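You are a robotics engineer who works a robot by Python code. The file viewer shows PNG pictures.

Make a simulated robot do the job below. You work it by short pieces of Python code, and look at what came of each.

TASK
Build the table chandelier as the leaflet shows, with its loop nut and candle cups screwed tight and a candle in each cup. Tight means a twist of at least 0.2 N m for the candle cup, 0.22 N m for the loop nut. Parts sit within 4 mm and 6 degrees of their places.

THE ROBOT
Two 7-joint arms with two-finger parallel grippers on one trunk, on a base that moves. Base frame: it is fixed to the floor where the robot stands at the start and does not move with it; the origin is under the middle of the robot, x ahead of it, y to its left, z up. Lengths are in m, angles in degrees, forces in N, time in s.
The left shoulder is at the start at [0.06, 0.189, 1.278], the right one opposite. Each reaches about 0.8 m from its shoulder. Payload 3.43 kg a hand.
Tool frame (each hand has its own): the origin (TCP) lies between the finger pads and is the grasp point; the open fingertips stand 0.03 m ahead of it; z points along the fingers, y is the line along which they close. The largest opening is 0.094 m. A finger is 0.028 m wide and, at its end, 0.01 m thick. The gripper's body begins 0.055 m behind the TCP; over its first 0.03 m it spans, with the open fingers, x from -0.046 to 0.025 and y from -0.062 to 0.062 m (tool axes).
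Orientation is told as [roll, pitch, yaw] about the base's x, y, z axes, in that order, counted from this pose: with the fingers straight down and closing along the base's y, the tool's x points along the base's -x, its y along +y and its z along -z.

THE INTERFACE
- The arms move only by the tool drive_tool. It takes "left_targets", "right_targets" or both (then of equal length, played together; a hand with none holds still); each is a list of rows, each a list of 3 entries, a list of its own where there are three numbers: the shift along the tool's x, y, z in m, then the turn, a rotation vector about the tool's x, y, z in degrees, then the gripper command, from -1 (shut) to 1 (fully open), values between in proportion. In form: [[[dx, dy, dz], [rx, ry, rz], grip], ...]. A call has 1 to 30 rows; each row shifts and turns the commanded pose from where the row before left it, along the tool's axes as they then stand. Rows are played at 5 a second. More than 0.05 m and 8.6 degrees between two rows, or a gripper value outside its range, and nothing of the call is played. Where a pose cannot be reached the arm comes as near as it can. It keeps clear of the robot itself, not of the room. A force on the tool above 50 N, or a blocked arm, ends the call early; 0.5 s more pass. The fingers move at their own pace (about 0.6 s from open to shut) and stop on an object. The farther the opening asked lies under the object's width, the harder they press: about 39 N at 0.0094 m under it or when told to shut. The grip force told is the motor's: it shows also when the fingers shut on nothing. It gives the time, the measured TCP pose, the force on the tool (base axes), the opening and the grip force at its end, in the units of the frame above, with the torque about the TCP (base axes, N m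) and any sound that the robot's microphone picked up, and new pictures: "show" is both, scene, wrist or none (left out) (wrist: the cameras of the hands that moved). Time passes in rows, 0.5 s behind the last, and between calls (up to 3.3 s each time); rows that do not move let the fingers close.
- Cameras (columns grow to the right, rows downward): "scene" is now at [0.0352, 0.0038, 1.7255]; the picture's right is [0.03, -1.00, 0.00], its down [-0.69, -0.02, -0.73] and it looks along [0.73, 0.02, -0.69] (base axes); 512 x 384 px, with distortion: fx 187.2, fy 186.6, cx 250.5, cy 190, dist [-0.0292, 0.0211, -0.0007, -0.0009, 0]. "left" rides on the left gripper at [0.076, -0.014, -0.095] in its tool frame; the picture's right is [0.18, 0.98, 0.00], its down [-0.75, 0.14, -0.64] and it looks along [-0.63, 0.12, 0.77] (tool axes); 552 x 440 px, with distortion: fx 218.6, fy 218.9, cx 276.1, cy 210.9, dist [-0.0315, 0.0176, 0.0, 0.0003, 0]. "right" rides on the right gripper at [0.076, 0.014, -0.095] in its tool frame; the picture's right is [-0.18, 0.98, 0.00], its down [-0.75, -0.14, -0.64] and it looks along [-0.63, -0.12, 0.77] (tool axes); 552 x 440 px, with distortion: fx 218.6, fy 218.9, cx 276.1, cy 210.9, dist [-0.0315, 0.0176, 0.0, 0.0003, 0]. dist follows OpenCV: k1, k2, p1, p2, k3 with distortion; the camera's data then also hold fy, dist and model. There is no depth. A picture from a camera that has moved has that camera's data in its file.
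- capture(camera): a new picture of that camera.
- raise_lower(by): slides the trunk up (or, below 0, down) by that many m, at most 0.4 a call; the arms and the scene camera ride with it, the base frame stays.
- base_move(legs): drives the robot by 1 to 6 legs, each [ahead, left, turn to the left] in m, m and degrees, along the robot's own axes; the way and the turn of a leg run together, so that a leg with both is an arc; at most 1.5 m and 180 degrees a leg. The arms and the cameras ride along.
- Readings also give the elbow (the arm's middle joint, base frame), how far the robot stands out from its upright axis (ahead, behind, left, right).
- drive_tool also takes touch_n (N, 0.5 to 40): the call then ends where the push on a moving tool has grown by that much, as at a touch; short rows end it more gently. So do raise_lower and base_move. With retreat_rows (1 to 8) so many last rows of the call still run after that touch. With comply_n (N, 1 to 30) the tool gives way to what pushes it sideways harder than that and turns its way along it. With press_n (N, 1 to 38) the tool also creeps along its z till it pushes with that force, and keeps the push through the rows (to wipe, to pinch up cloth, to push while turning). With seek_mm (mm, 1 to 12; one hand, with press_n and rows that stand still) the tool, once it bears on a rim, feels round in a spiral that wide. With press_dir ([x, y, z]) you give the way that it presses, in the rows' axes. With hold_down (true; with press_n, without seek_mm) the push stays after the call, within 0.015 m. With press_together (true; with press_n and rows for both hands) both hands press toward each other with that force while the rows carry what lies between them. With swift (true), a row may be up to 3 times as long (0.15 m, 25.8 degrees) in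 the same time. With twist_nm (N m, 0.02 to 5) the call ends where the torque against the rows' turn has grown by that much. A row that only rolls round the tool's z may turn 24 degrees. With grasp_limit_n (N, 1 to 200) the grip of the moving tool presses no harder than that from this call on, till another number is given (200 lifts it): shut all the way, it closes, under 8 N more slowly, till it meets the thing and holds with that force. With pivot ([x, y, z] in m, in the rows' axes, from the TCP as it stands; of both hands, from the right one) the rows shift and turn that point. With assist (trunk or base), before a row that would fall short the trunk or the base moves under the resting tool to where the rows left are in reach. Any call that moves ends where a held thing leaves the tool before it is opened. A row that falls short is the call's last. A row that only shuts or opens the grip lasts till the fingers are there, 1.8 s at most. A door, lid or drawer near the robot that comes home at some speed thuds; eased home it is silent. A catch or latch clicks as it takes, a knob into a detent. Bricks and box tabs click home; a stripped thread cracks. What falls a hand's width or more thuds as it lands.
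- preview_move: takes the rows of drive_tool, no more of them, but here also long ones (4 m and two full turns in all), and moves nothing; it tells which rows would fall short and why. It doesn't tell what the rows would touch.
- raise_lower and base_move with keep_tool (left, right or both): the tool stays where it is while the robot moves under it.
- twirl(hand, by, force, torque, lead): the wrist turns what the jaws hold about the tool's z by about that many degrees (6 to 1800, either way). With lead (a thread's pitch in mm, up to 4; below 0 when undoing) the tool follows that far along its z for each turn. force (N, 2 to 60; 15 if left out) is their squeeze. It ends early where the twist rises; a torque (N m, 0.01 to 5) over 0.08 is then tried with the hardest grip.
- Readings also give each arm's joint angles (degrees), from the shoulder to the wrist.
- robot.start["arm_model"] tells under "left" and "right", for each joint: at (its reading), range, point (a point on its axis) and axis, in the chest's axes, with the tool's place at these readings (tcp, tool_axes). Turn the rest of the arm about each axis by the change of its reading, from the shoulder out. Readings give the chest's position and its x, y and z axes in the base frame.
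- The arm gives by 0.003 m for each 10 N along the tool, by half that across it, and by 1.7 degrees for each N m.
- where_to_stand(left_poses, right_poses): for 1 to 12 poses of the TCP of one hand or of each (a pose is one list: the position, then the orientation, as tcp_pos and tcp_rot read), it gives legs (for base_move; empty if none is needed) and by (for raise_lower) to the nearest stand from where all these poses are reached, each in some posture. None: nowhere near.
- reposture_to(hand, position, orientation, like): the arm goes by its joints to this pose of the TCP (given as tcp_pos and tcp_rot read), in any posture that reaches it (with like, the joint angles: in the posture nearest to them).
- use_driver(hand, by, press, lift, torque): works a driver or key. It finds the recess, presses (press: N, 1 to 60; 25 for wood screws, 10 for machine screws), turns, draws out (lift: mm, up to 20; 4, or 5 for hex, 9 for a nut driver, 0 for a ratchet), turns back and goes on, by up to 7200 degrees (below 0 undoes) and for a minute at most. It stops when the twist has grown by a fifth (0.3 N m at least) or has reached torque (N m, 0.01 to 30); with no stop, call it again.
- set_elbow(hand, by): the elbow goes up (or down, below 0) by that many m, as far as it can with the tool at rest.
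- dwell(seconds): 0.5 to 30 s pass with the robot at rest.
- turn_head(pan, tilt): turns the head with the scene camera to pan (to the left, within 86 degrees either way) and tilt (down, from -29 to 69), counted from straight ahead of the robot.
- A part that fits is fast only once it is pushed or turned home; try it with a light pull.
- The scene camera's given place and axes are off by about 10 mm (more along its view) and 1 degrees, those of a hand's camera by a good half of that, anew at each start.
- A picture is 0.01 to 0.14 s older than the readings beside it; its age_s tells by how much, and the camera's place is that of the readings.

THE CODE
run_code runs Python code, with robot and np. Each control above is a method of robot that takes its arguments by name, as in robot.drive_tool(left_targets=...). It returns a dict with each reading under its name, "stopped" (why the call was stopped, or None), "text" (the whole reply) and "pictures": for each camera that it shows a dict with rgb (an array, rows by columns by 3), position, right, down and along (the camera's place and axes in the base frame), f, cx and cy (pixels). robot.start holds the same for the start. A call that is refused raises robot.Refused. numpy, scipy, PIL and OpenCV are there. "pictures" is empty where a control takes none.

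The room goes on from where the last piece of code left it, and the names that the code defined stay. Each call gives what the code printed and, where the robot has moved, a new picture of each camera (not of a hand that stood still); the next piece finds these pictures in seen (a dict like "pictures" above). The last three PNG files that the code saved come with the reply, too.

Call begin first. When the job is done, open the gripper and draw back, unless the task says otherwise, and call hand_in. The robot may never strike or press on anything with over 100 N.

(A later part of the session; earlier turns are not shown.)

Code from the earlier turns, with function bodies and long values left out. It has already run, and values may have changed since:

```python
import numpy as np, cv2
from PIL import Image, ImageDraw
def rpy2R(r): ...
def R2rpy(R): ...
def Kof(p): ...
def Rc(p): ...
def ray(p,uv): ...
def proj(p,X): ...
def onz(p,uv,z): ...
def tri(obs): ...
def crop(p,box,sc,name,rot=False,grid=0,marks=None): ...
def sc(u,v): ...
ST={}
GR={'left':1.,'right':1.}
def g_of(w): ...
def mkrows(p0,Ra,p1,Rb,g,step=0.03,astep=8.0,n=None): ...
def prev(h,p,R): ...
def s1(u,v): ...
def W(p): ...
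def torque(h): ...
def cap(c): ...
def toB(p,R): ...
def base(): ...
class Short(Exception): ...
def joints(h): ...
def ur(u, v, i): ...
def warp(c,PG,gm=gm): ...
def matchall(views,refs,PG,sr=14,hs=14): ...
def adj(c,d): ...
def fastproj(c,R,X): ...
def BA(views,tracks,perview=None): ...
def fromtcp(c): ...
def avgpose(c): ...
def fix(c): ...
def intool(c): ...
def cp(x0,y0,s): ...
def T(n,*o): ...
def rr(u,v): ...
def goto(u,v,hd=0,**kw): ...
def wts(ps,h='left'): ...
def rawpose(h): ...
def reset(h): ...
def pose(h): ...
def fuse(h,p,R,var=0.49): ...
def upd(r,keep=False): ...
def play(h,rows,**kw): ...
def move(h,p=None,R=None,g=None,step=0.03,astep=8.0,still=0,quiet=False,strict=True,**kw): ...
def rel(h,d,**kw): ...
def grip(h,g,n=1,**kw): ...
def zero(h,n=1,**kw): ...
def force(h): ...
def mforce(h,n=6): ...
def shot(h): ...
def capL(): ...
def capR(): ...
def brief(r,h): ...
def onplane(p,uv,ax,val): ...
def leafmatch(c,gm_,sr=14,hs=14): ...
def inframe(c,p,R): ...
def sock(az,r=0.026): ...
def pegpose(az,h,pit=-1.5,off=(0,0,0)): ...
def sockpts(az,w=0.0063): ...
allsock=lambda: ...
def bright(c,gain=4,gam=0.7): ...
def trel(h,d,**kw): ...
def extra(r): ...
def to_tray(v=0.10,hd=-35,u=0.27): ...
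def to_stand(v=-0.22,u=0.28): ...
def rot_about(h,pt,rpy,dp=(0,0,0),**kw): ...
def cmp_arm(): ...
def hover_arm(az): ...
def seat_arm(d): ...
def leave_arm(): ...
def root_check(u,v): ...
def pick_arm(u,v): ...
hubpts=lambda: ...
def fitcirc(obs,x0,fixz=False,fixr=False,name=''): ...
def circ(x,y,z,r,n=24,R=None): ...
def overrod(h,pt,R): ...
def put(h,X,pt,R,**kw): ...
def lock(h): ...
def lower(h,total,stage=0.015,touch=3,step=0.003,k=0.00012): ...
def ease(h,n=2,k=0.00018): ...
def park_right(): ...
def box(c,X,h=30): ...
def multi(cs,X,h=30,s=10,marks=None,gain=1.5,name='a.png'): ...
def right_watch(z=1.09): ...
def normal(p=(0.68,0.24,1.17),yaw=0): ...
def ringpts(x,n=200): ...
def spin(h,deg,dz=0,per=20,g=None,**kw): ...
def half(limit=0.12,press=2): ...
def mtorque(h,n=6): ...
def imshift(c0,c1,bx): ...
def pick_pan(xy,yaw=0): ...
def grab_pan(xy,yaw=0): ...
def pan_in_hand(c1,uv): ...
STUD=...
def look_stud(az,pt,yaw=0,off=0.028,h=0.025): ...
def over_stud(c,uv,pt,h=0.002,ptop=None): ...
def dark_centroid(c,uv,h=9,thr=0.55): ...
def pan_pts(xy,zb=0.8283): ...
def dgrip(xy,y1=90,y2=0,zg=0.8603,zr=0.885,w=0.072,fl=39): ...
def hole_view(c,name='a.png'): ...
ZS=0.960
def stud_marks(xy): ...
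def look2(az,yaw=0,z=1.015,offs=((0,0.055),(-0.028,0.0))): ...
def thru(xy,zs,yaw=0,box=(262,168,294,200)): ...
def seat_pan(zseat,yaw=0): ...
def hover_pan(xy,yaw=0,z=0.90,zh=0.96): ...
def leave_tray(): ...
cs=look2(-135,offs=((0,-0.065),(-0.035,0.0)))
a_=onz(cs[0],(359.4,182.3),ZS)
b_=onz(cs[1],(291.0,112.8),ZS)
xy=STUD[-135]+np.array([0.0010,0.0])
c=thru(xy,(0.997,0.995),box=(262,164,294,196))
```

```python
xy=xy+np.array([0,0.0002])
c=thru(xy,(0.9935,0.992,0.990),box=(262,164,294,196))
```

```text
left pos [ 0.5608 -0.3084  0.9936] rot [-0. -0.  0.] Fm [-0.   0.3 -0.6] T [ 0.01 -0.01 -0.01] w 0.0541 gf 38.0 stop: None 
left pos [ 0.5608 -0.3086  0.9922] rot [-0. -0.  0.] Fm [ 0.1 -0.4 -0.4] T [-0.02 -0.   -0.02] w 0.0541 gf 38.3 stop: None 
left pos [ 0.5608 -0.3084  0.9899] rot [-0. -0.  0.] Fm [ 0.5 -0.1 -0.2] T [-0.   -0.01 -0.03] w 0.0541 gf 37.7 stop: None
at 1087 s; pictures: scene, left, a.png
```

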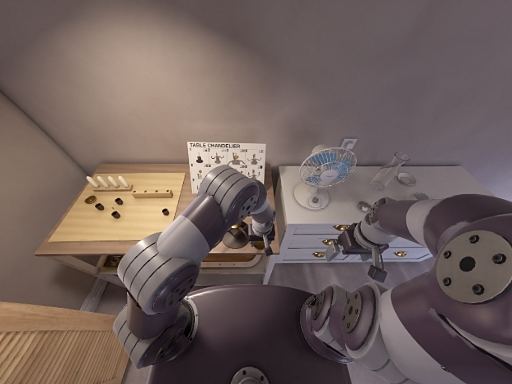

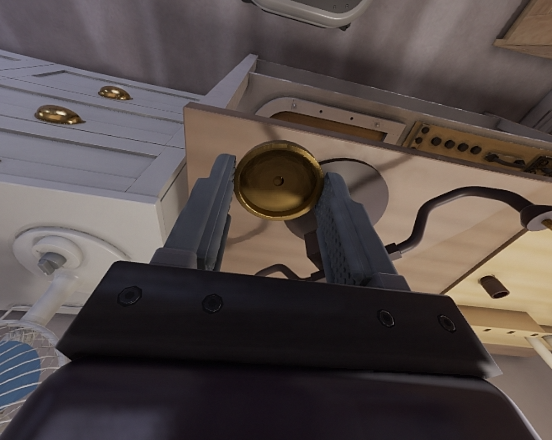

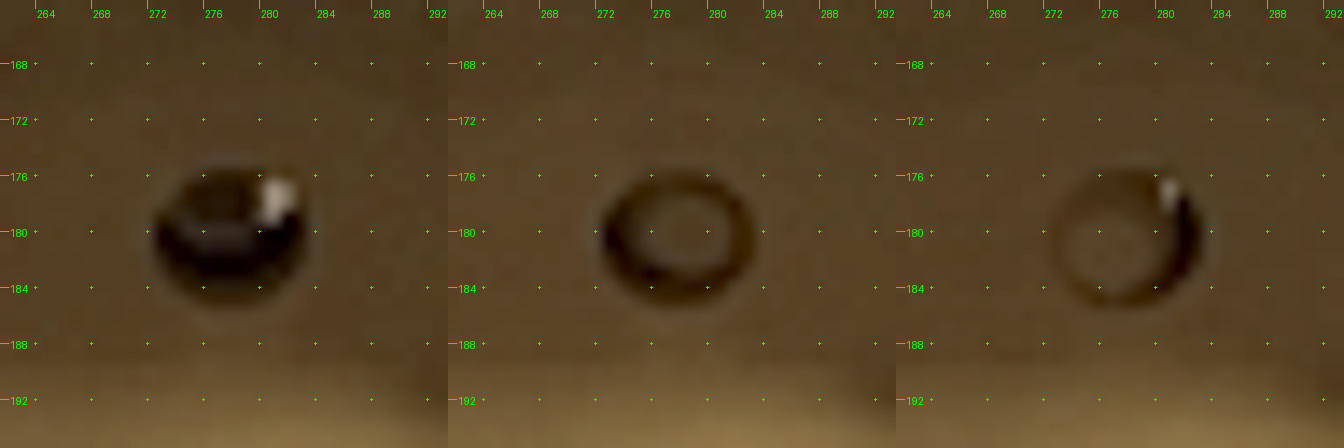

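```python
rel('left',(0,-0.0003,0),quiet=True)
c=seat_pan(0.9825)
```

```text
left pos [ 0.5623 -0.3098  0.9835] rot [-0.1  0.1 -0.1] F [-0.9 -0.1  0.9] T [-0.05  0.05 -0.01] w 0.0541 gf 38.3 stop: stopped in row 12 (left hand): the force on the tool changed by as much as was asked; the commanded pose now lies on the row's line, as far along as the tool got 
[-0.6 -0.4  0.8] [ 0.5623 -0.3098  0.9835]
at 1092 s; pictures: scene, left, a.png
```

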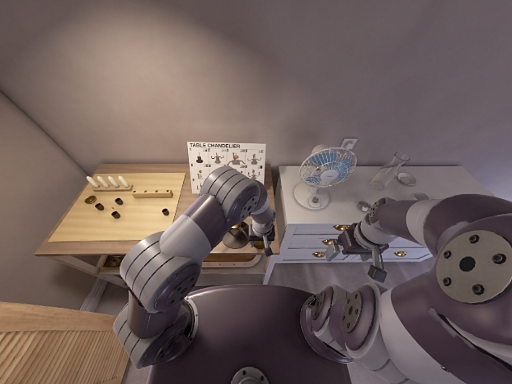

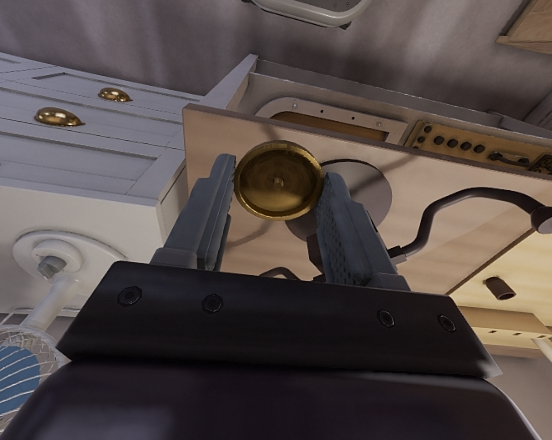

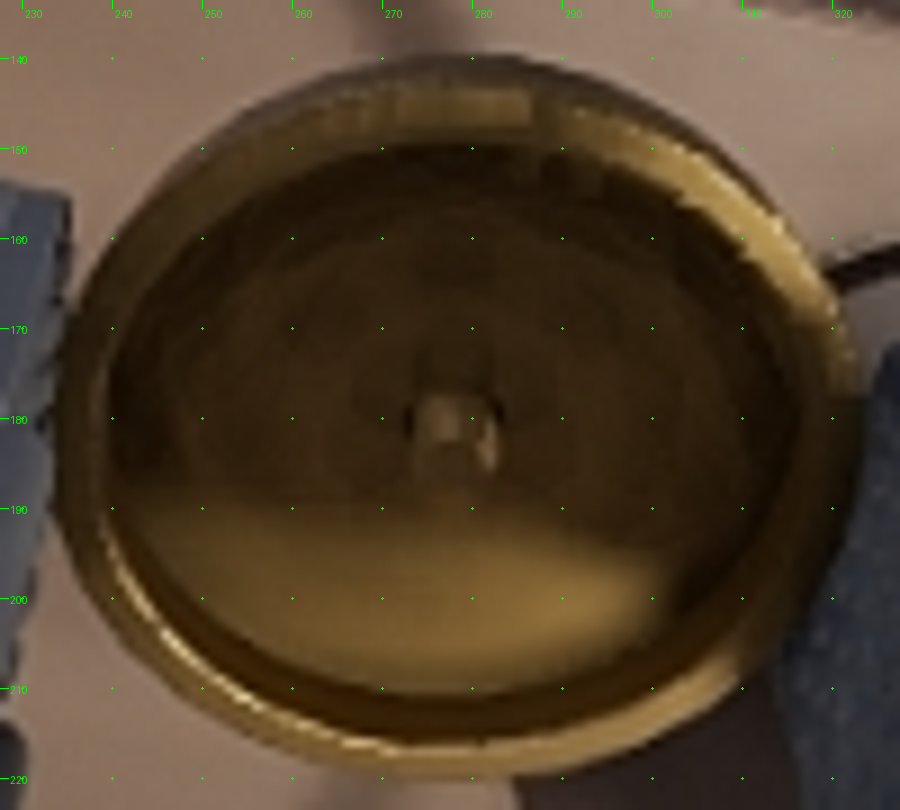

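```python
grip('left',g_of(0.060)); grip('left',g_of(0.075))
move('left',(0.56,-0.309,1.03),(0,0,0),step=0.01,quiet=True,still=1)
c=capL(); u,v=proj(c,np.r_[STUD[-135],0.955]).astype(int); crop(c,(u-50,v-45,u+50,v+45),8,'b.png',grid=10,marks=proj(c,pan_pts(STUD[-135],0.950)))
move('left',(0.55,-0.31,1.10),(0,0,0),quiet=True)
move('left',(0.55,-0.05,1.13),(0,0,0),quiet=True)
move('left',(0.60,0.05,1.17),(0,0,0),quiet=True)
to_tray(0.12)
goto(0.273,0.175,-38)
print(pose('left')[0])
```

```text
left pos [ 0.5627 -0.309   0.983 ] rot [-0.   0.  -0.1] Fm [ 0.3 -0.2  0.5] T [ 0.03  0.02 -0.03] w 0.0603 gf 0.0 stop: None 
left pos [ 0.5627 -0.3088  0.9831] rot [-0.   0.  -0.1] Fm [ 0.4 -0.3  0.1] T [ 0.02 -0.02  0.  ] w 0.0752 gf 0.1 stop: None 
base (array([0.267, 0.117]), 0.2) None {} F [-0.6 -0.  -0.2] [-0.1  1.   0.3]
base (array([0.271, 0.119]), -34.8) None {} F [ 0.7 -0.5  0. ] [-0.3  0.4 -0.8]
base (array([0.272, 0.166]), -37.7) stopped in leg 1: the robot was blocked (the scanner: something stands in the base's way); the commanded pose is now the measured one {} F [-0.4  0.  -0.4] [ 0.1 -0.3 -0.3]
[0.7677 0.186  1.1727]
at 1109 s; pictures: scene, right, left, b.png
```

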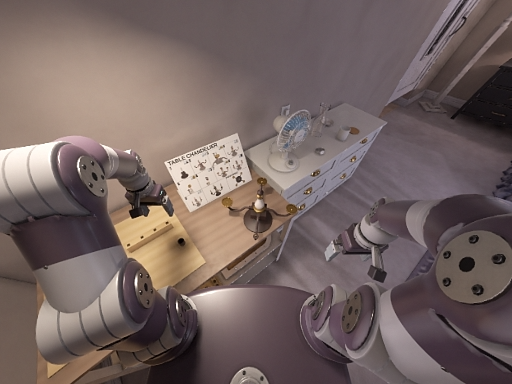

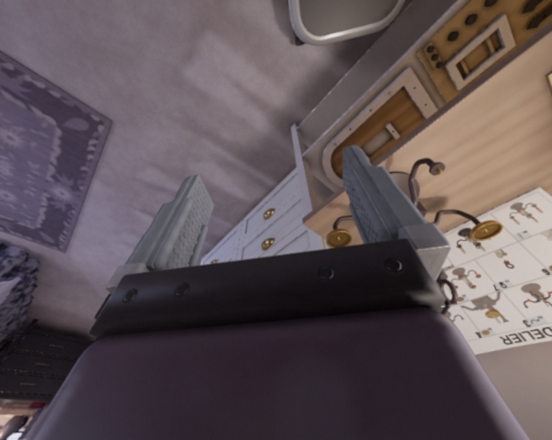

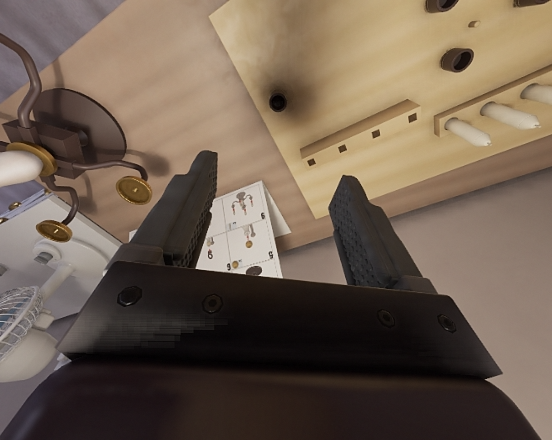

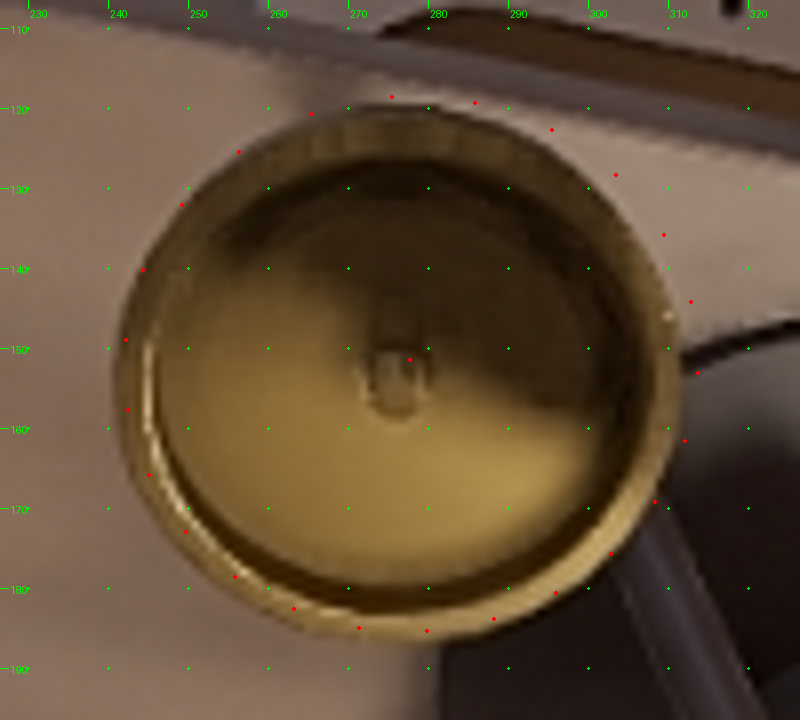

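```python
print(pose('right')[0])
r=upd(robot.raise_lower(by=-0.06)); print(r['stopped'],ST['chest position'])
move('left',(0.76,0.35,1.08),(0,0,0),quiet=True)
move('left',(0.80,0.54,0.98),(0,0,0),quiet=True); joints('left')
for xy in((0.878,0.634),):
    for z in(0.93,0.90,0.86):
        r=robot.preview_move(left_targets=mkrows(*pose('left'),np.array([xy[0],xy[1],z]),rpy2R((0,0,0)),GR['left'],n=6)); print(xy,z,r['text'][:400])
```

```text
[ 0.2776 -0.1921  1.1839]
None [0.2163, 0.2391, 1.199]
[73.4, 35.6, 25.2, 79.9, 0.0, 39.4, -35.8] elbow [0.639 0.425 1.375] chest z 1.1996
(0.878, 0.634) 0.93 left hand would fall short: row 6 (row 6: joint 6 at its end (1 is at the shoulder); short by 0.008 m and 0.0 degrees; the last pose is in reach with the trunk moved by 0.05 m; with assist the robot looks for a place from which the rows are in reach)
(0.878, 0.634) 0.9 left hand would fall short: row 6 (row 6: joint 6 at its end (1 is at the shoulder); short by 0.005 m and 0.0 degrees; another posture of the arm reaches the last pose; with assist the robot looks for a place from which the rows are in reach)
(0.878, 0.634) 0.86 every row is in reach
at 1114 s; pictures: scene, right, left
```

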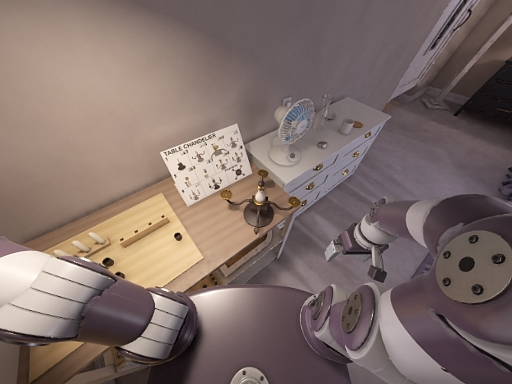

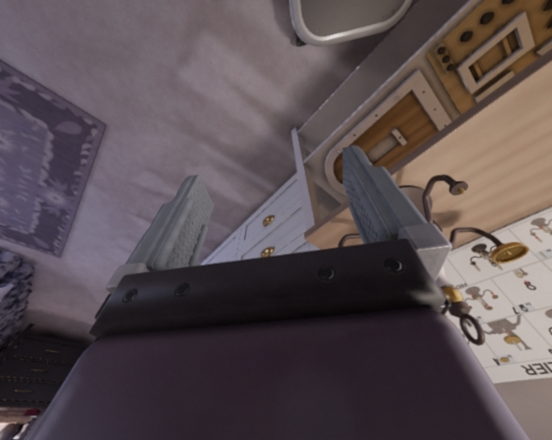

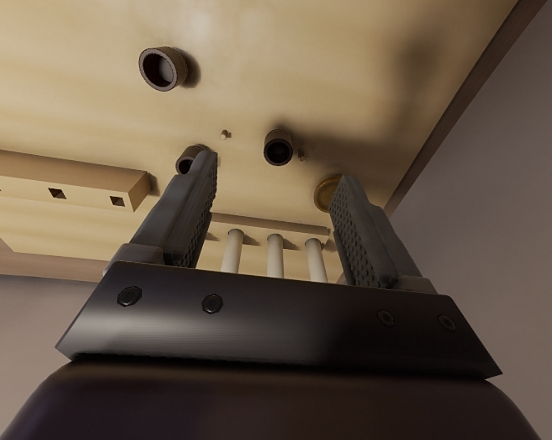

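```python
Rt=(0,-6,0)
move('left',(0.86,0.63,0.95),Rt,g=g_of(0.074),quiet=True)
move('left',(0.872,0.634,0.90),Rt,still=2); joints('left')
c=capL(); xy=(0.878,0.634); u,v=proj(c,(xy[0],xy[1],0.833)).astype(int)
crop(c,(u-50,v-45,u+50,v+45),9,'a.png',grid=10,marks=proj(c,pan_pts(xy)))
```

```text
left pos [0.8739 0.6308 0.9001] rot [ 0.2 -6.2 -0.1] Fm [ 0.2  0.8 -0.2] T [-0.02  0.02  0.02] w 0.0737 gf 0.1 stop: None 
[77.8, 67.7, 13.7, 47.9, 5.2, 46.0, -43.7] elbow [0.672 0.482 1.25 ] chest z 1.1996
at 1116 s; pictures: scene, left, a.png
```

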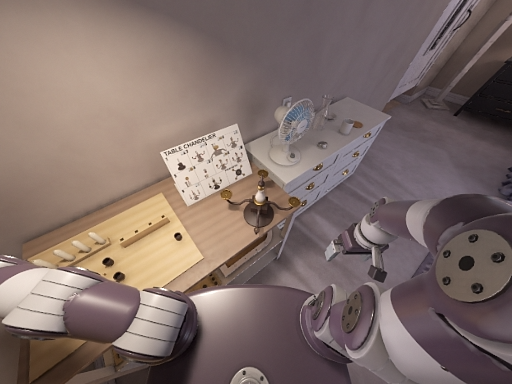

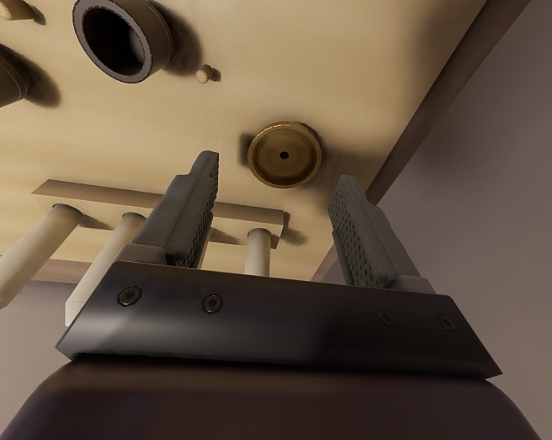

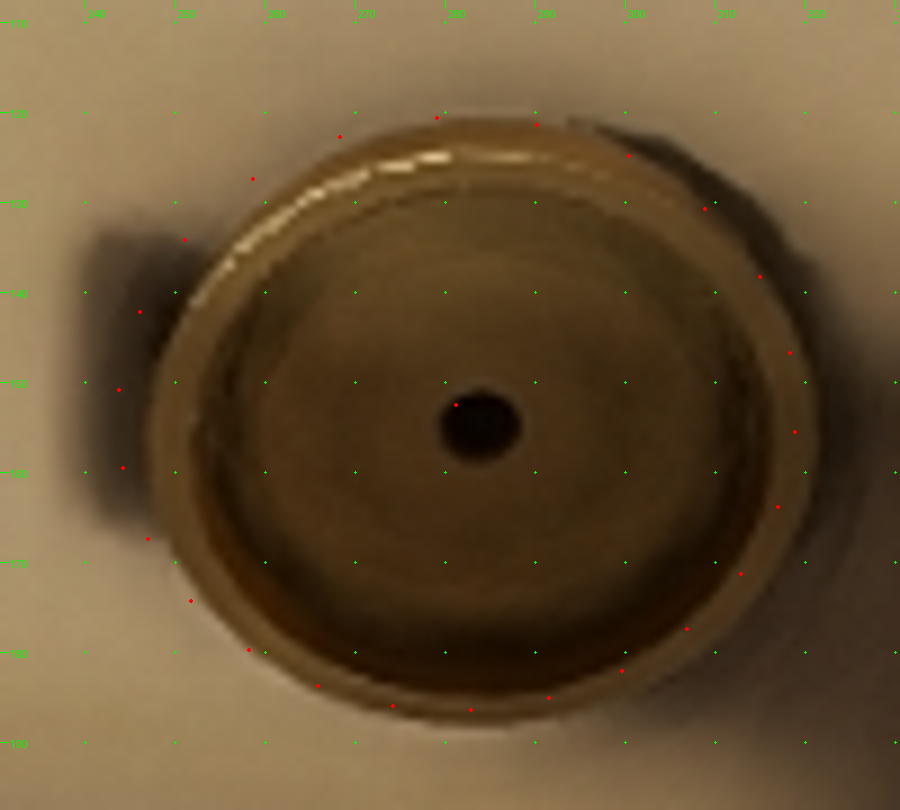

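```python
pc=onz(c,(283.9,155.0),0.8312); print(pc)
tp=np.array([pc[0]-0.0027,pc[1],0.8615])
move('left',tp+[0,0,0.015],Rt,step=0.01,quiet=True,still=1)
r=move('left',tp,Rt,step=0.003,still=2,touch_n=5)
assert not r['stopped']
grip('left',-1,grasp_limit_n=10); grip('left',-1,n=2,grasp_limit_n=25)
move('left',tp+[0,0,0.03],Rt,step=0.008,still=1)
c=capL(); hole_view(c)
```

```text
[0.8798 0.6366 0.8312]
left pos [0.8769 0.6367 0.8616] rot [-0.1 -6.   0.1] Fm [ 0.  -0.2  0. ] T [ 0.02 -0.02 -0.02] w 0.0737 gf 0.1 stop: None 
left pos [0.8773 0.6368 0.8614] rot [-0.1 -5.9  0.1] Fm [-0.3 -0.   0. ] T [ 0.04 -0.05 -0.01] w 0.0548 gf 6.4 stop: None 
left pos [0.8775 0.6369 0.8612] rot [-0.1 -5.9  0.1] Fm [ 0.2 -0.6  0. ] T [-0.02  0.02  0.02] w 0.0539 gf 22.5 stop: None 
left pos [0.877  0.637  0.8911] rot [-0.1 -6.   0. ] F [ 0.   0.  -0.4] T [0.02 0.02 0.01] w 0.0539 gf 22.3 stop: None 
[[277.961  183.4876]
 [277.8874 180.9517]
 [277.8162 178.4974]]
at 1123 s; pictures: scene, left, a.png
```

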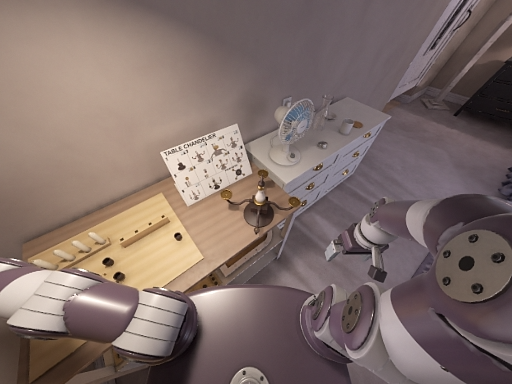

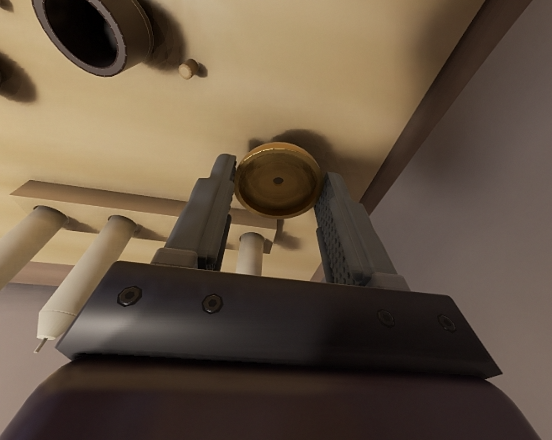

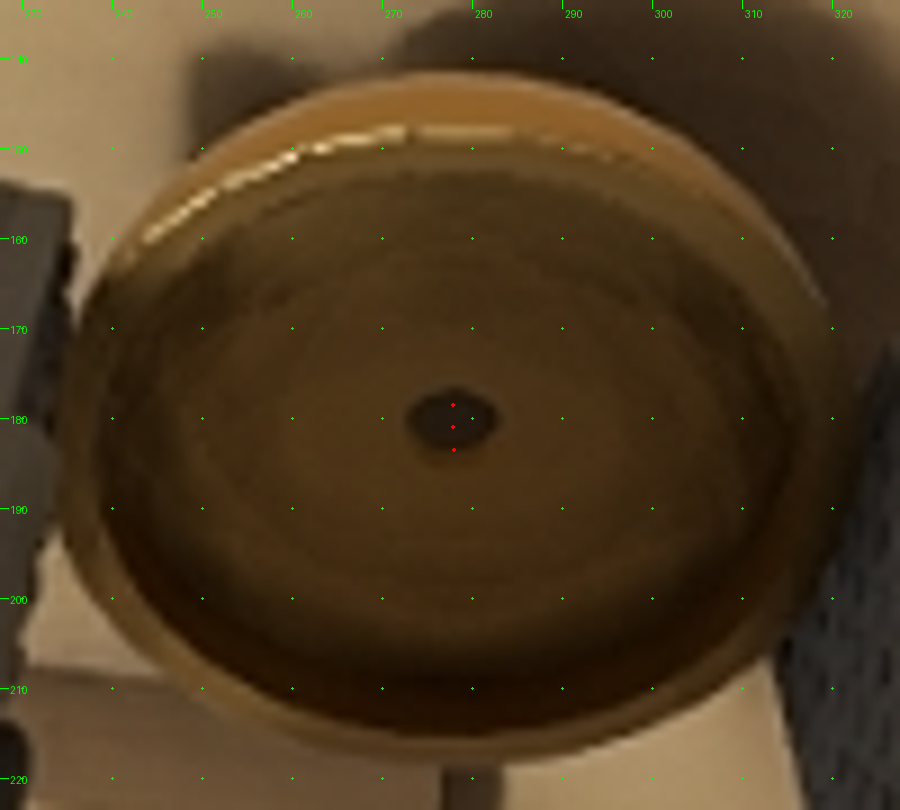

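```python
move('left',(0.85,0.64,0.92),Rt,quiet=True)
move('left',(0.7273,0.60,0.92),Rt,quiet=True)
move('left',(0.7273,0.60,0.868),Rt,step=0.015,quiet=True)
r=move('left',(0.7273,0.60,0.860),Rt,step=0.001,still=2,touch_n=2.5)
grip('left',g_of(0.060)); grip('left',g_of(0.072))
move('left',(0.7273,0.60,0.89),Rt,step=0.01,quiet=True)
cC=hover_pan((0.73,0.60),0,zh=0.90)
```

```text
left pos [0.7265 0.5992 0.8621] rot [-0.1 -5.9  0.2] F [ 0.5 -0.6  0.1] T [ 0.03  0.   -0.02] w 0.0539 gf 21.8 stop: stopped in row 9 (left hand): the force on the tool changed by as much as was asked; the commanded pose now lies on the row's line, as far along as the tool got 
left pos [0.7265 0.5992 0.8621] rot [-0.1 -5.9  0.2] Fm [ 0.1 -0.2 -0.1] T [ 0.    0.   -0.01] w 0.06 gf 0.1 stop: None 
left pos [0.7265 0.5992 0.8621] rot [-0.1 -5.9  0.2] Fm [ 0.3 -0.2  0.4] T [ 0.02  0.02 -0.01] w 0.0717 gf 0.1 stop: None 
left pos [0.7302 0.5998 0.8998] rot [ 0.  -0.  -0.1] Fm [-0.1 -0.2 -0.3] T [ 0.02  0.01 -0.02] w 0.0739 gf 0.1 stop: None 
[85.1, 43.2, 30.5, 77.8, 0.0, 28.3, -47.6] elbow [0.624 0.479 1.322] chest z 1.1998
at 1133 s; pictures: scene, left, a.png
```

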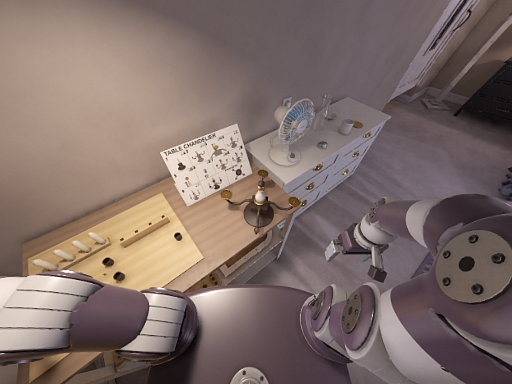

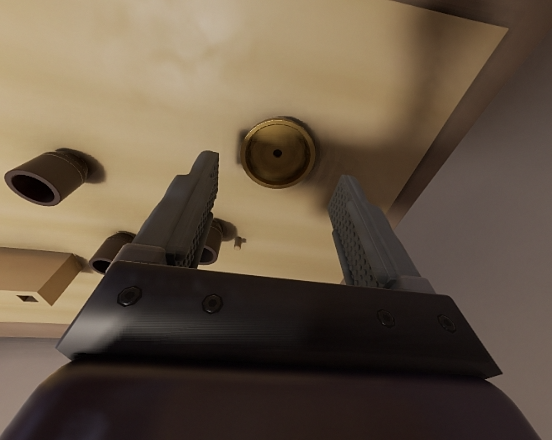

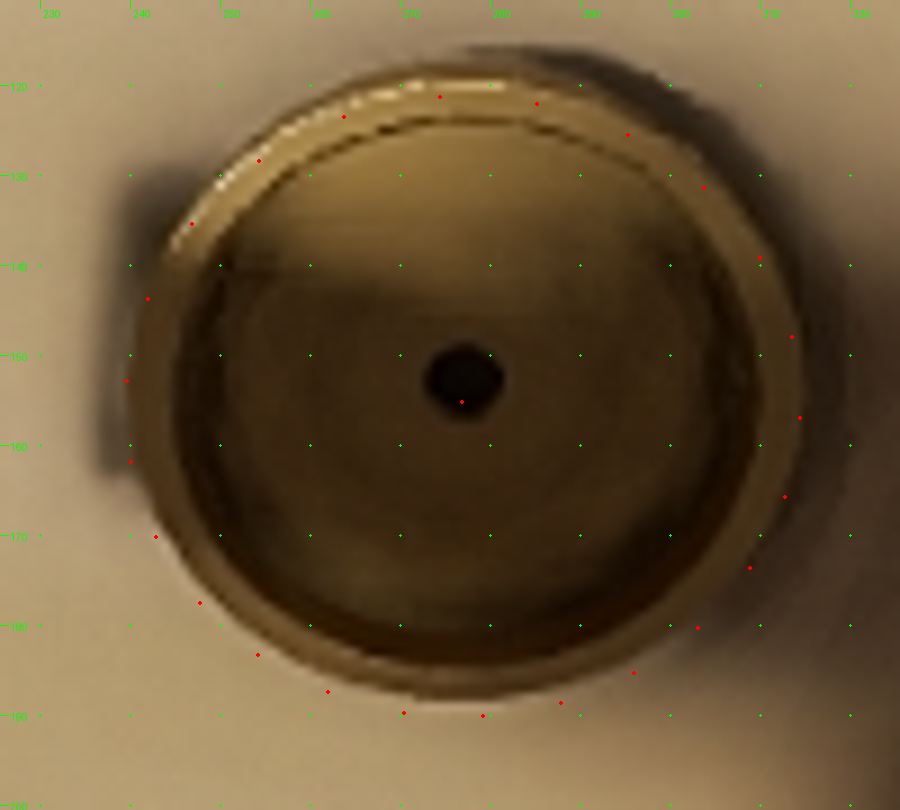

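```python
pc=onz(cC,(277.1,152.9),0.8310); print(pc)
move('left',(pc[0],pc[1],0.872),(0,0,0),step=0.012,quiet=True)
r=move('left',(pc[0],pc[1],0.8603),(0,0,0),step=0.003,still=2,touch_n=5); assert not r['stopped']
grip('left',-1,grasp_limit_n=10); zero('left',2); grip('left',-1,n=2,grasp_limit_n=39)
move('left',(pc[0],pc[1],0.89),(0,0,0),step=0.006,still=2)
cCh=capL(); hole_view(cCh)
```

```text
[0.7282 0.5998 0.831 ]
left pos [0.7281 0.5999 0.8602] rot [ 0. -0. -0.] Fm [ 0.1 -0.1 -0.3] T [-0.02  0.03  0.02] w 0.0739 gf 0.2 stop: None 
left pos [0.7281 0.5999 0.8602] rot [ 0. -0. -0.] Fm [ 0.   0.1 -0.1] T [ 0.01 -0.    0.  ] w 0.0544 gf 6.0 stop: None 
left pos [0.728  0.5999 0.8603] rot [-0.  0.  0.] Fm [-0.   0.  -0.2] T [-0.01  0.01  0.02] w 0.0537 gf 38.0 stop: None 
left pos [0.7282 0.5999 0.8898] rot [-0.   0.   0.1] Fm [ 0.2 -0.2  0.7] T [ 0.03 -0.04  0.01] w 0.0537 gf 38.0 stop: None 
[[277.961  183.4876]
 [277.8874 180.9517]
 [277.8162 178.4974]]
at 1139 s; pictures: scene, left, a.png
```

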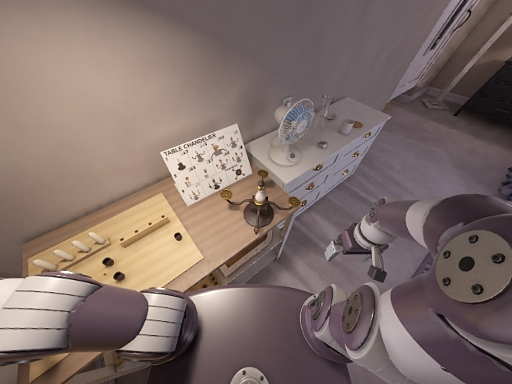

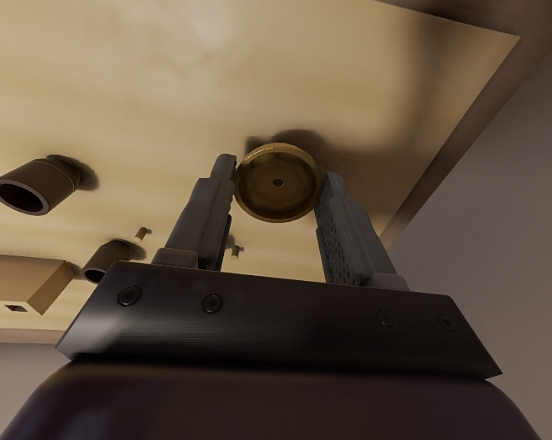

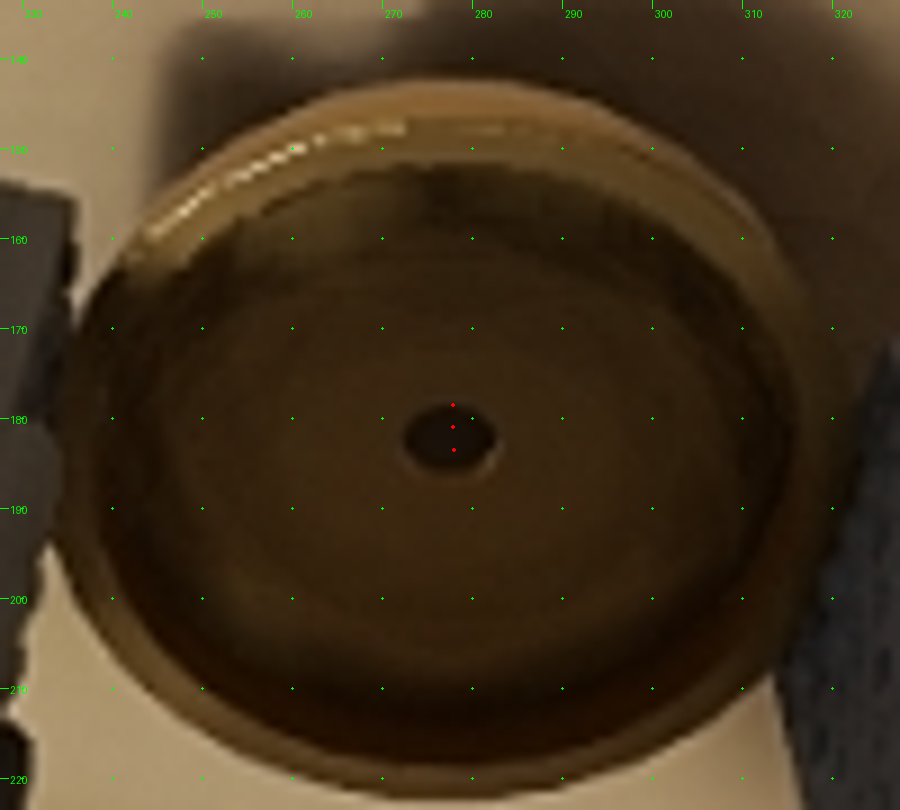

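```python
move('left',(0.728,0.60,0.96),(0,0,0),quiet=True)
r=upd(robot.raise_lower(by=0.06))
leave_tray()
goto(0.265,0.12,-38)
to_stand(-0.10,0.20); print(pose('left')[0],R2rpy(pose('left')[1]),pose('right')[0]); joints('left')
```

```text
base (array([0.269, 0.124]), -37.8) None {} F [0.1 0.6 0.5] [ 0.   0.4 -0.3]
base (array([0.269, 0.11 ]), 1.6) None {} F [-0.1  0.8 -0.1] [-0.7  0.8 -0.2]
base (array([ 0.19 , -0.095]), -0.4) None {} F [-0.7 -1.3  0.1] [-1.   0.3  0.5]
[0.5583 0.1954 1.1716] [-0.2 -0.2 17.8] [ 0.4166 -0.3811  1.1835]
[19.2, 1.0, 25.6, 108.3, 0.3, 44.9, -1.3] elbow [0.354 0.13  1.543] chest z 1.2577
at 1153 s; pictures: scene, right, left
```

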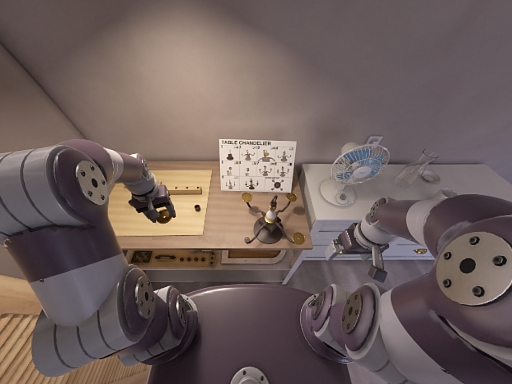

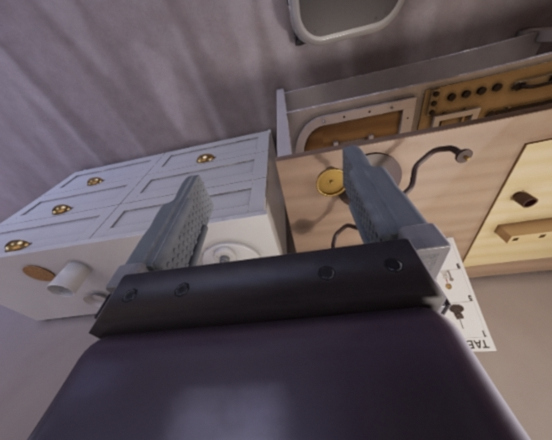

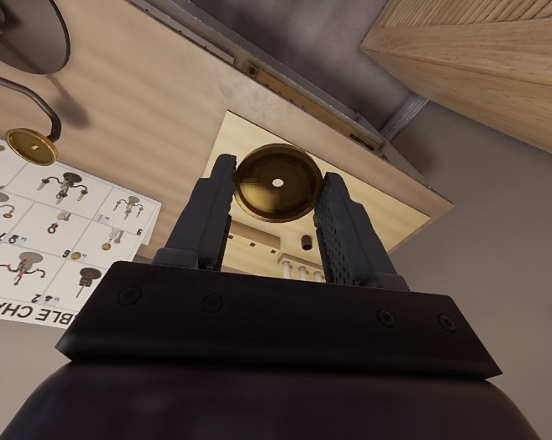

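```python
move('left',(0.58,0.0,1.08),(0,0,0),quiet=True); joints('left')
cs=look2(135,offs=((0,0.06),(-0.035,0.0)))
ms=multi(cs,np.r_[STUD[135],0.955],h=20,s=16,marks=stud_marks(STUD[135]),gain=1.5); joints('left')
print([proj(c,np.r_[STUD[135],ZS]) for c in cs])
```

```text
[-15.4, 12.5, 32.6, 104.3, 0.2, 30.6, 15.7] elbow [0.42  0.048 1.502] chest z 1.2563
[-28.0, 27.8, 33.4, 91.7, -0.6, 27.1, 28.7] elbow [ 0.458 -0.014  1.444] chest z 1.2563
[array([191.164 , 148.1105]), array([287.9358, 114.5491])]
at 1158 s; pictures: scene, left, a.png
```

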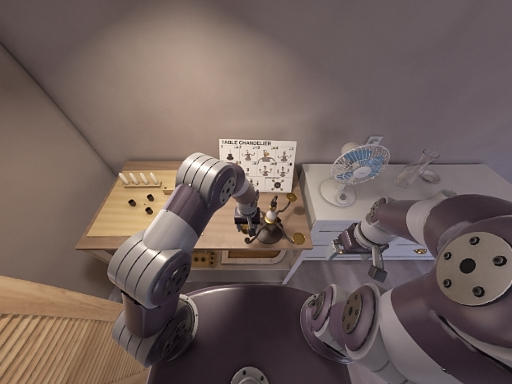

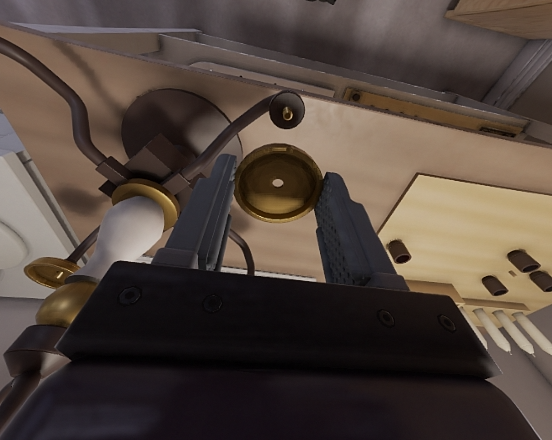

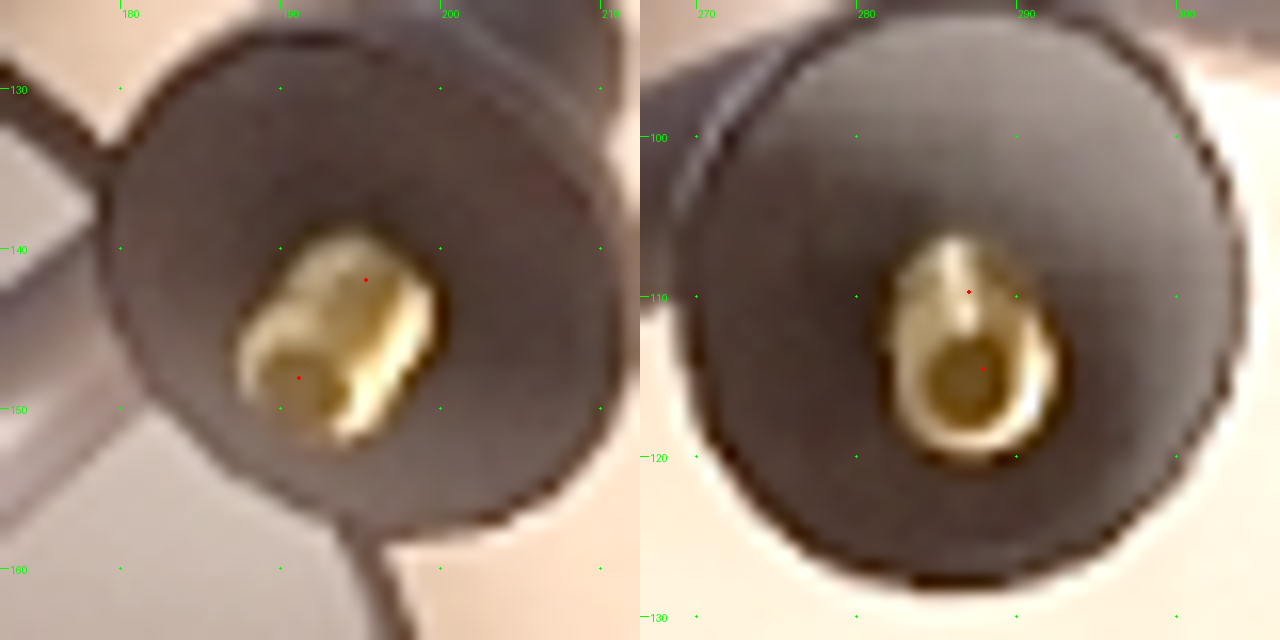

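```python
a_=onz(cs[0],(191.3,149.0),ZS); b_=onz(cs[1],(287.1,115.4),ZS); print(a_,b_)
STUD[135]=((a_+b_)/2)[:2]
xy=STUD[135]+np.array([0.0,0.0002])
move('left',(xy[0],xy[1],1.015),(0,0,0),quiet=True); move('left',(xy[0],xy[1],1.000),(0,0,0),step=0.003,quiet=True)
c=thru(xy,(0.996,0.994),box=(262,166,294,198))
print(proj(c,np.r_[STUD[135],ZS]))
```

```text
[ 0.5602 -0.0884  0.96  ] [ 0.5602 -0.0889  0.96  ]
left pos [ 0.5602 -0.0884  0.9959] rot [-0.  0.  0.] Fm [ 0.5  0.3 -0.2] T [ 0.02 -0.02 -0.02] w 0.0537 gf 38.2 stop: None 
left pos [ 0.5603 -0.0887  0.9941] rot [-0.  0.  0.] Fm [-0.2 -0.3 -0. ] T [ 0.01 -0.01 -0.01] w 0.0537 gf 38.1 stop: None 
[278.005  179.0955]
at 1163 s; pictures: scene, left, a.png
```

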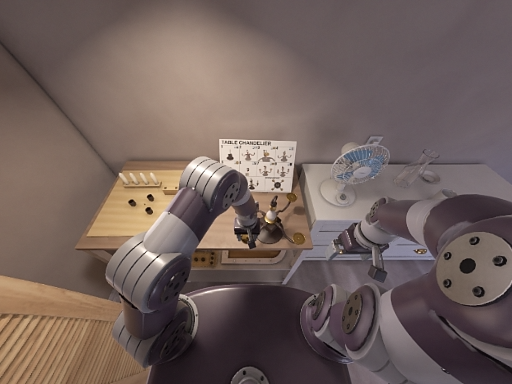

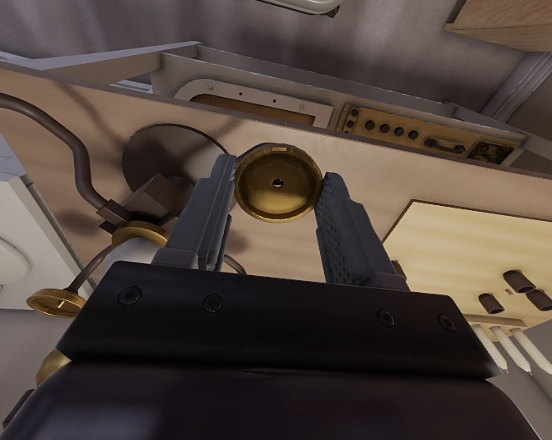

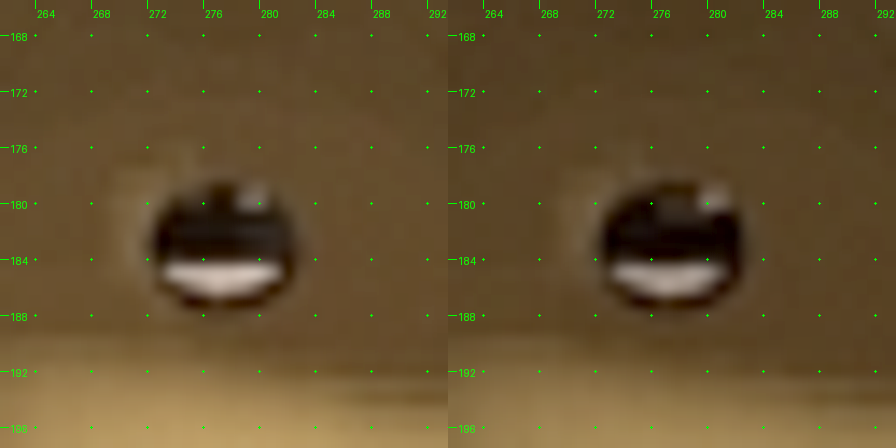

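```python
print(rawpose('left')[0])
c=thru(xy,(0.993,0.992),box=(262,166,294,198))
print(proj(c,np.r_[STUD[135],ZS]),rawpose('left')[0])
```

```text
[ 0.5608 -0.0899  0.995 ]
left pos [ 0.5602 -0.0884  0.9931] rot [-0.  0.  0.] Fm [-0.3 -0.3  0.2] T [ 0.01 -0.02  0.  ] w 0.0537 gf 37.7 stop: None 
left pos [ 0.5602 -0.0885  0.9921] rot [-0.  0.  0.] Fm [ 0.1  0.  -0.4] T [ 0.02  0.02 -0.04] w 0.0537 gf 38.6 stop: None 
[277.7103 181.0345] [ 0.5599 -0.0888  0.9929]
at 1165 s; pictures: scene, a.png
```

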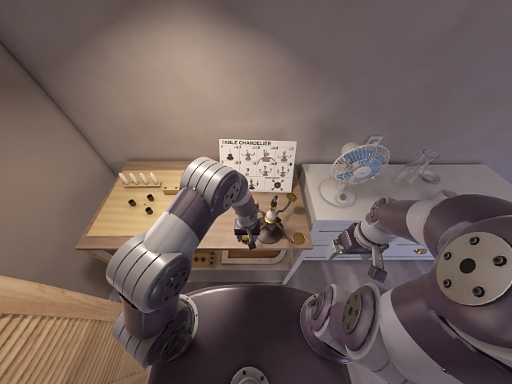

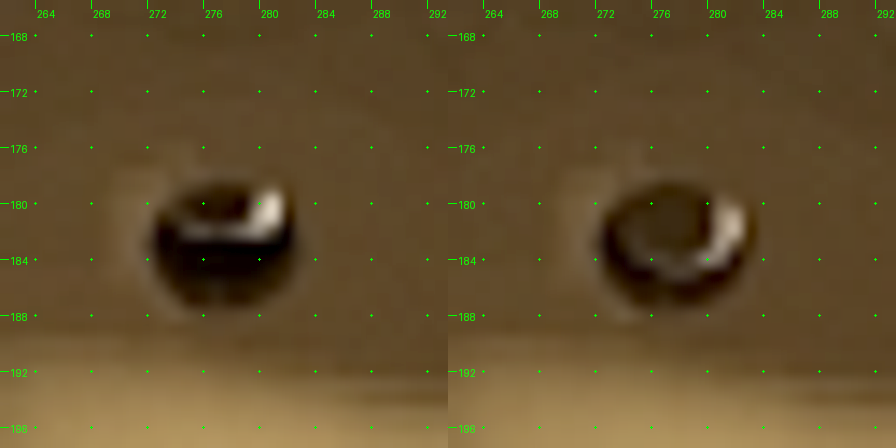

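```python
c=thru(xy,(0.9905,0.9885),box=(262,166,294,198)); Image.open('a.png').save('b.png')
if not ST['stopped']: c=seat_pan(0.9818)
```

```text
left pos [ 0.5602 -0.0884  0.9905] rot [-0.  0.  0.] Fm [-0.1 -0.4 -0.2] T [-0.01  0.02  0.01] w 0.0537 gf 38.5 stop: None 
left pos [ 0.5603 -0.0885  0.9884] rot [-0.  0.  0.] Fm [ 0.2  0.1 -0.4] T [ 0.02 -0.01 -0.03] w 0.0537 gf 38.2 stop: None 
left pos [ 0.5606 -0.0886  0.983 ] rot [-0.1  0.   0. ] F [-0.4  1.   0.9] T [ 0.01 -0.01  0.03] w 0.0537 gf 38.5 stop: stopped in row 8 (left hand): the force on the tool changed by as much as was asked; the commanded pose now lies on the row's line, as far along as the tool got 
[-0.8  0.8  1.3] [ 0.5608 -0.0888  0.9829]
at 1171 s; pictures: scene, left, b.png, a.png
```

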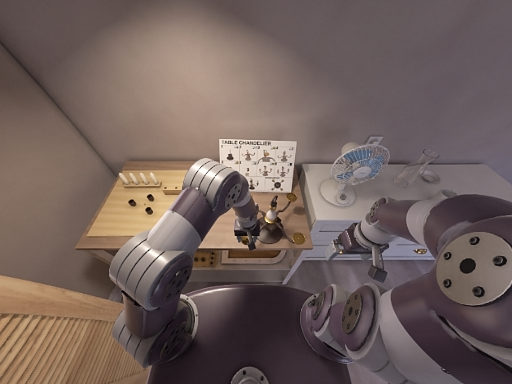

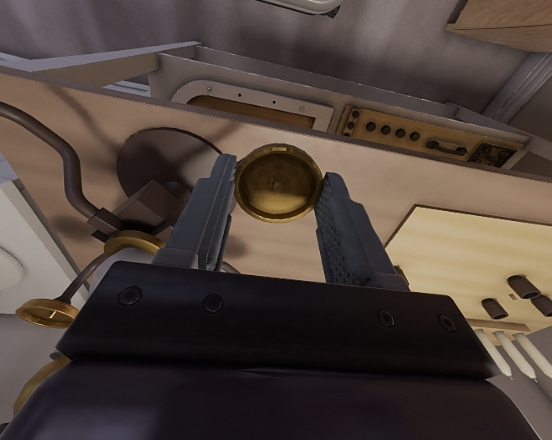

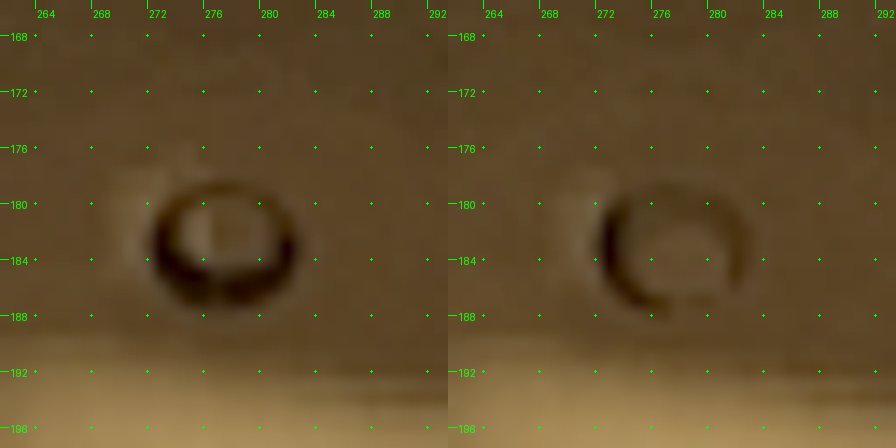

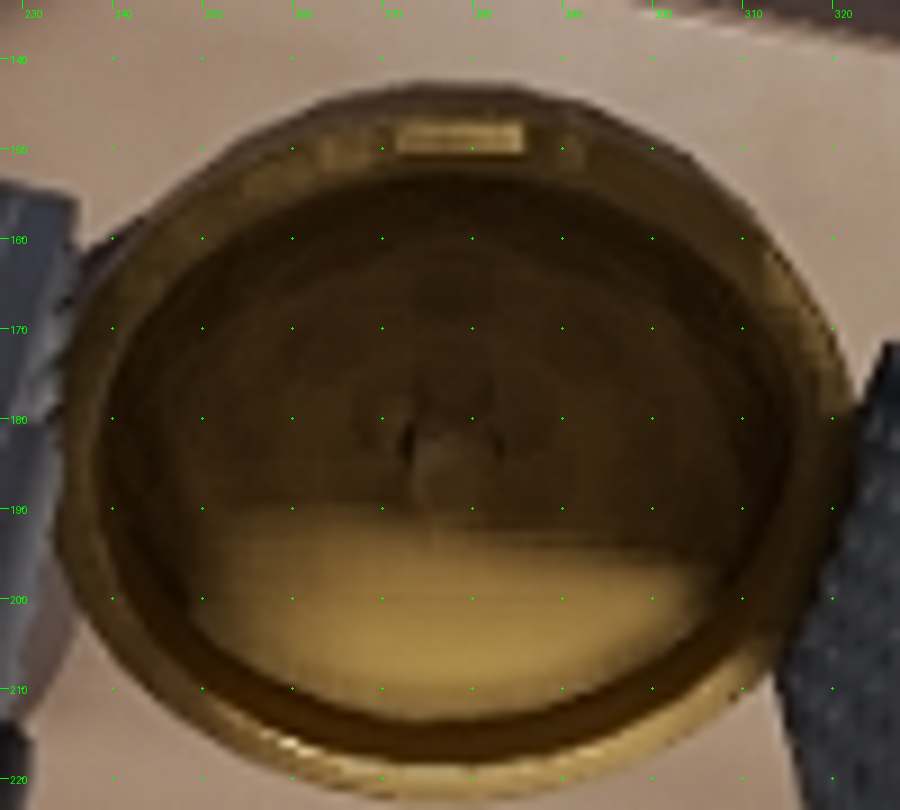

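```python
grip('left',g_of(0.060)); grip('left',g_of(0.075))
move('left',(0.56,-0.0885,1.03),(0,0,0),step=0.01,quiet=True,still=1)
c=capL(); u,v=proj(c,np.r_[STUD[135],0.955]).astype(int); crop(c,(u-50,v-45,u+50,v+45),8,'b.png',grid=10,marks=proj(c,pan_pts(STUD[135],0.950)))
move('left',(0.58,0.10,1.12),(0,0,0),quiet=True)
goto(0.27,-0.10,0)
print(pose('right')[0])
move('left',(0.74,0.18,0.96),(0,0,0),g=g_of(0.06),quiet=True)
move('left',(0.735,0.18,0.90),(0,0,0),still=2); k1=capL()
move('left',(0.786,0.18,0.92),(0,0,0),still=2); k2=capL()
move('left',(0.83,0.185,0.94),(0,8,0),still=2); k3=capL()
ms=multi([k1,k2,k3],(0.786,0.18,0.848),h=36,s=8,gain=2.5)
```

```text
left pos [ 0.5605 -0.0887  0.9834] rot [-0. -0.  0.] Fm [-0.3  0.3  0.6] T [0.03 0.01 0.02] w 0.0596 gf 0.0 stop: None 
left pos [ 0.5604 -0.0888  0.9834] rot [0.  0.  0.1] Fm [ 0.1 -0.  -0.2] T [0.02 0.02 0.  ] w 0.0744 gf 0.1 stop: None 
base (array([ 0.273, -0.102]), 0.3) None {} F [0.6 0.1 0.1] [ 0.4 -0.2  0.3]
[ 0.4978 -0.3816  1.1841]
left pos [0.7348 0.1798 0.8995] rot [-0.   0.   0.1] Fm [ 0.3  0.1 -0.2] T [ 0.01 -0.03  0.  ] w 0.0594 gf 0.1 stop: None 
left pos [0.7855 0.1796 0.9198] rot [ 0.   0.  -0.1] Fm [ 0.3 -0.3  0.2] T [-0.    0.03  0.  ] w 0.0594 gf 0.0 stop: None 
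left pos [0.83   0.1852 0.94  ] rot [ 0.1  8.1 -0.1] Fm [0.2 0.3 0.6] T [-0.02  0.03  0.03] w 0.0594 gf 0.0 stop: None
at 1183 s; pictures: scene, right, left, b.png, a.png
```

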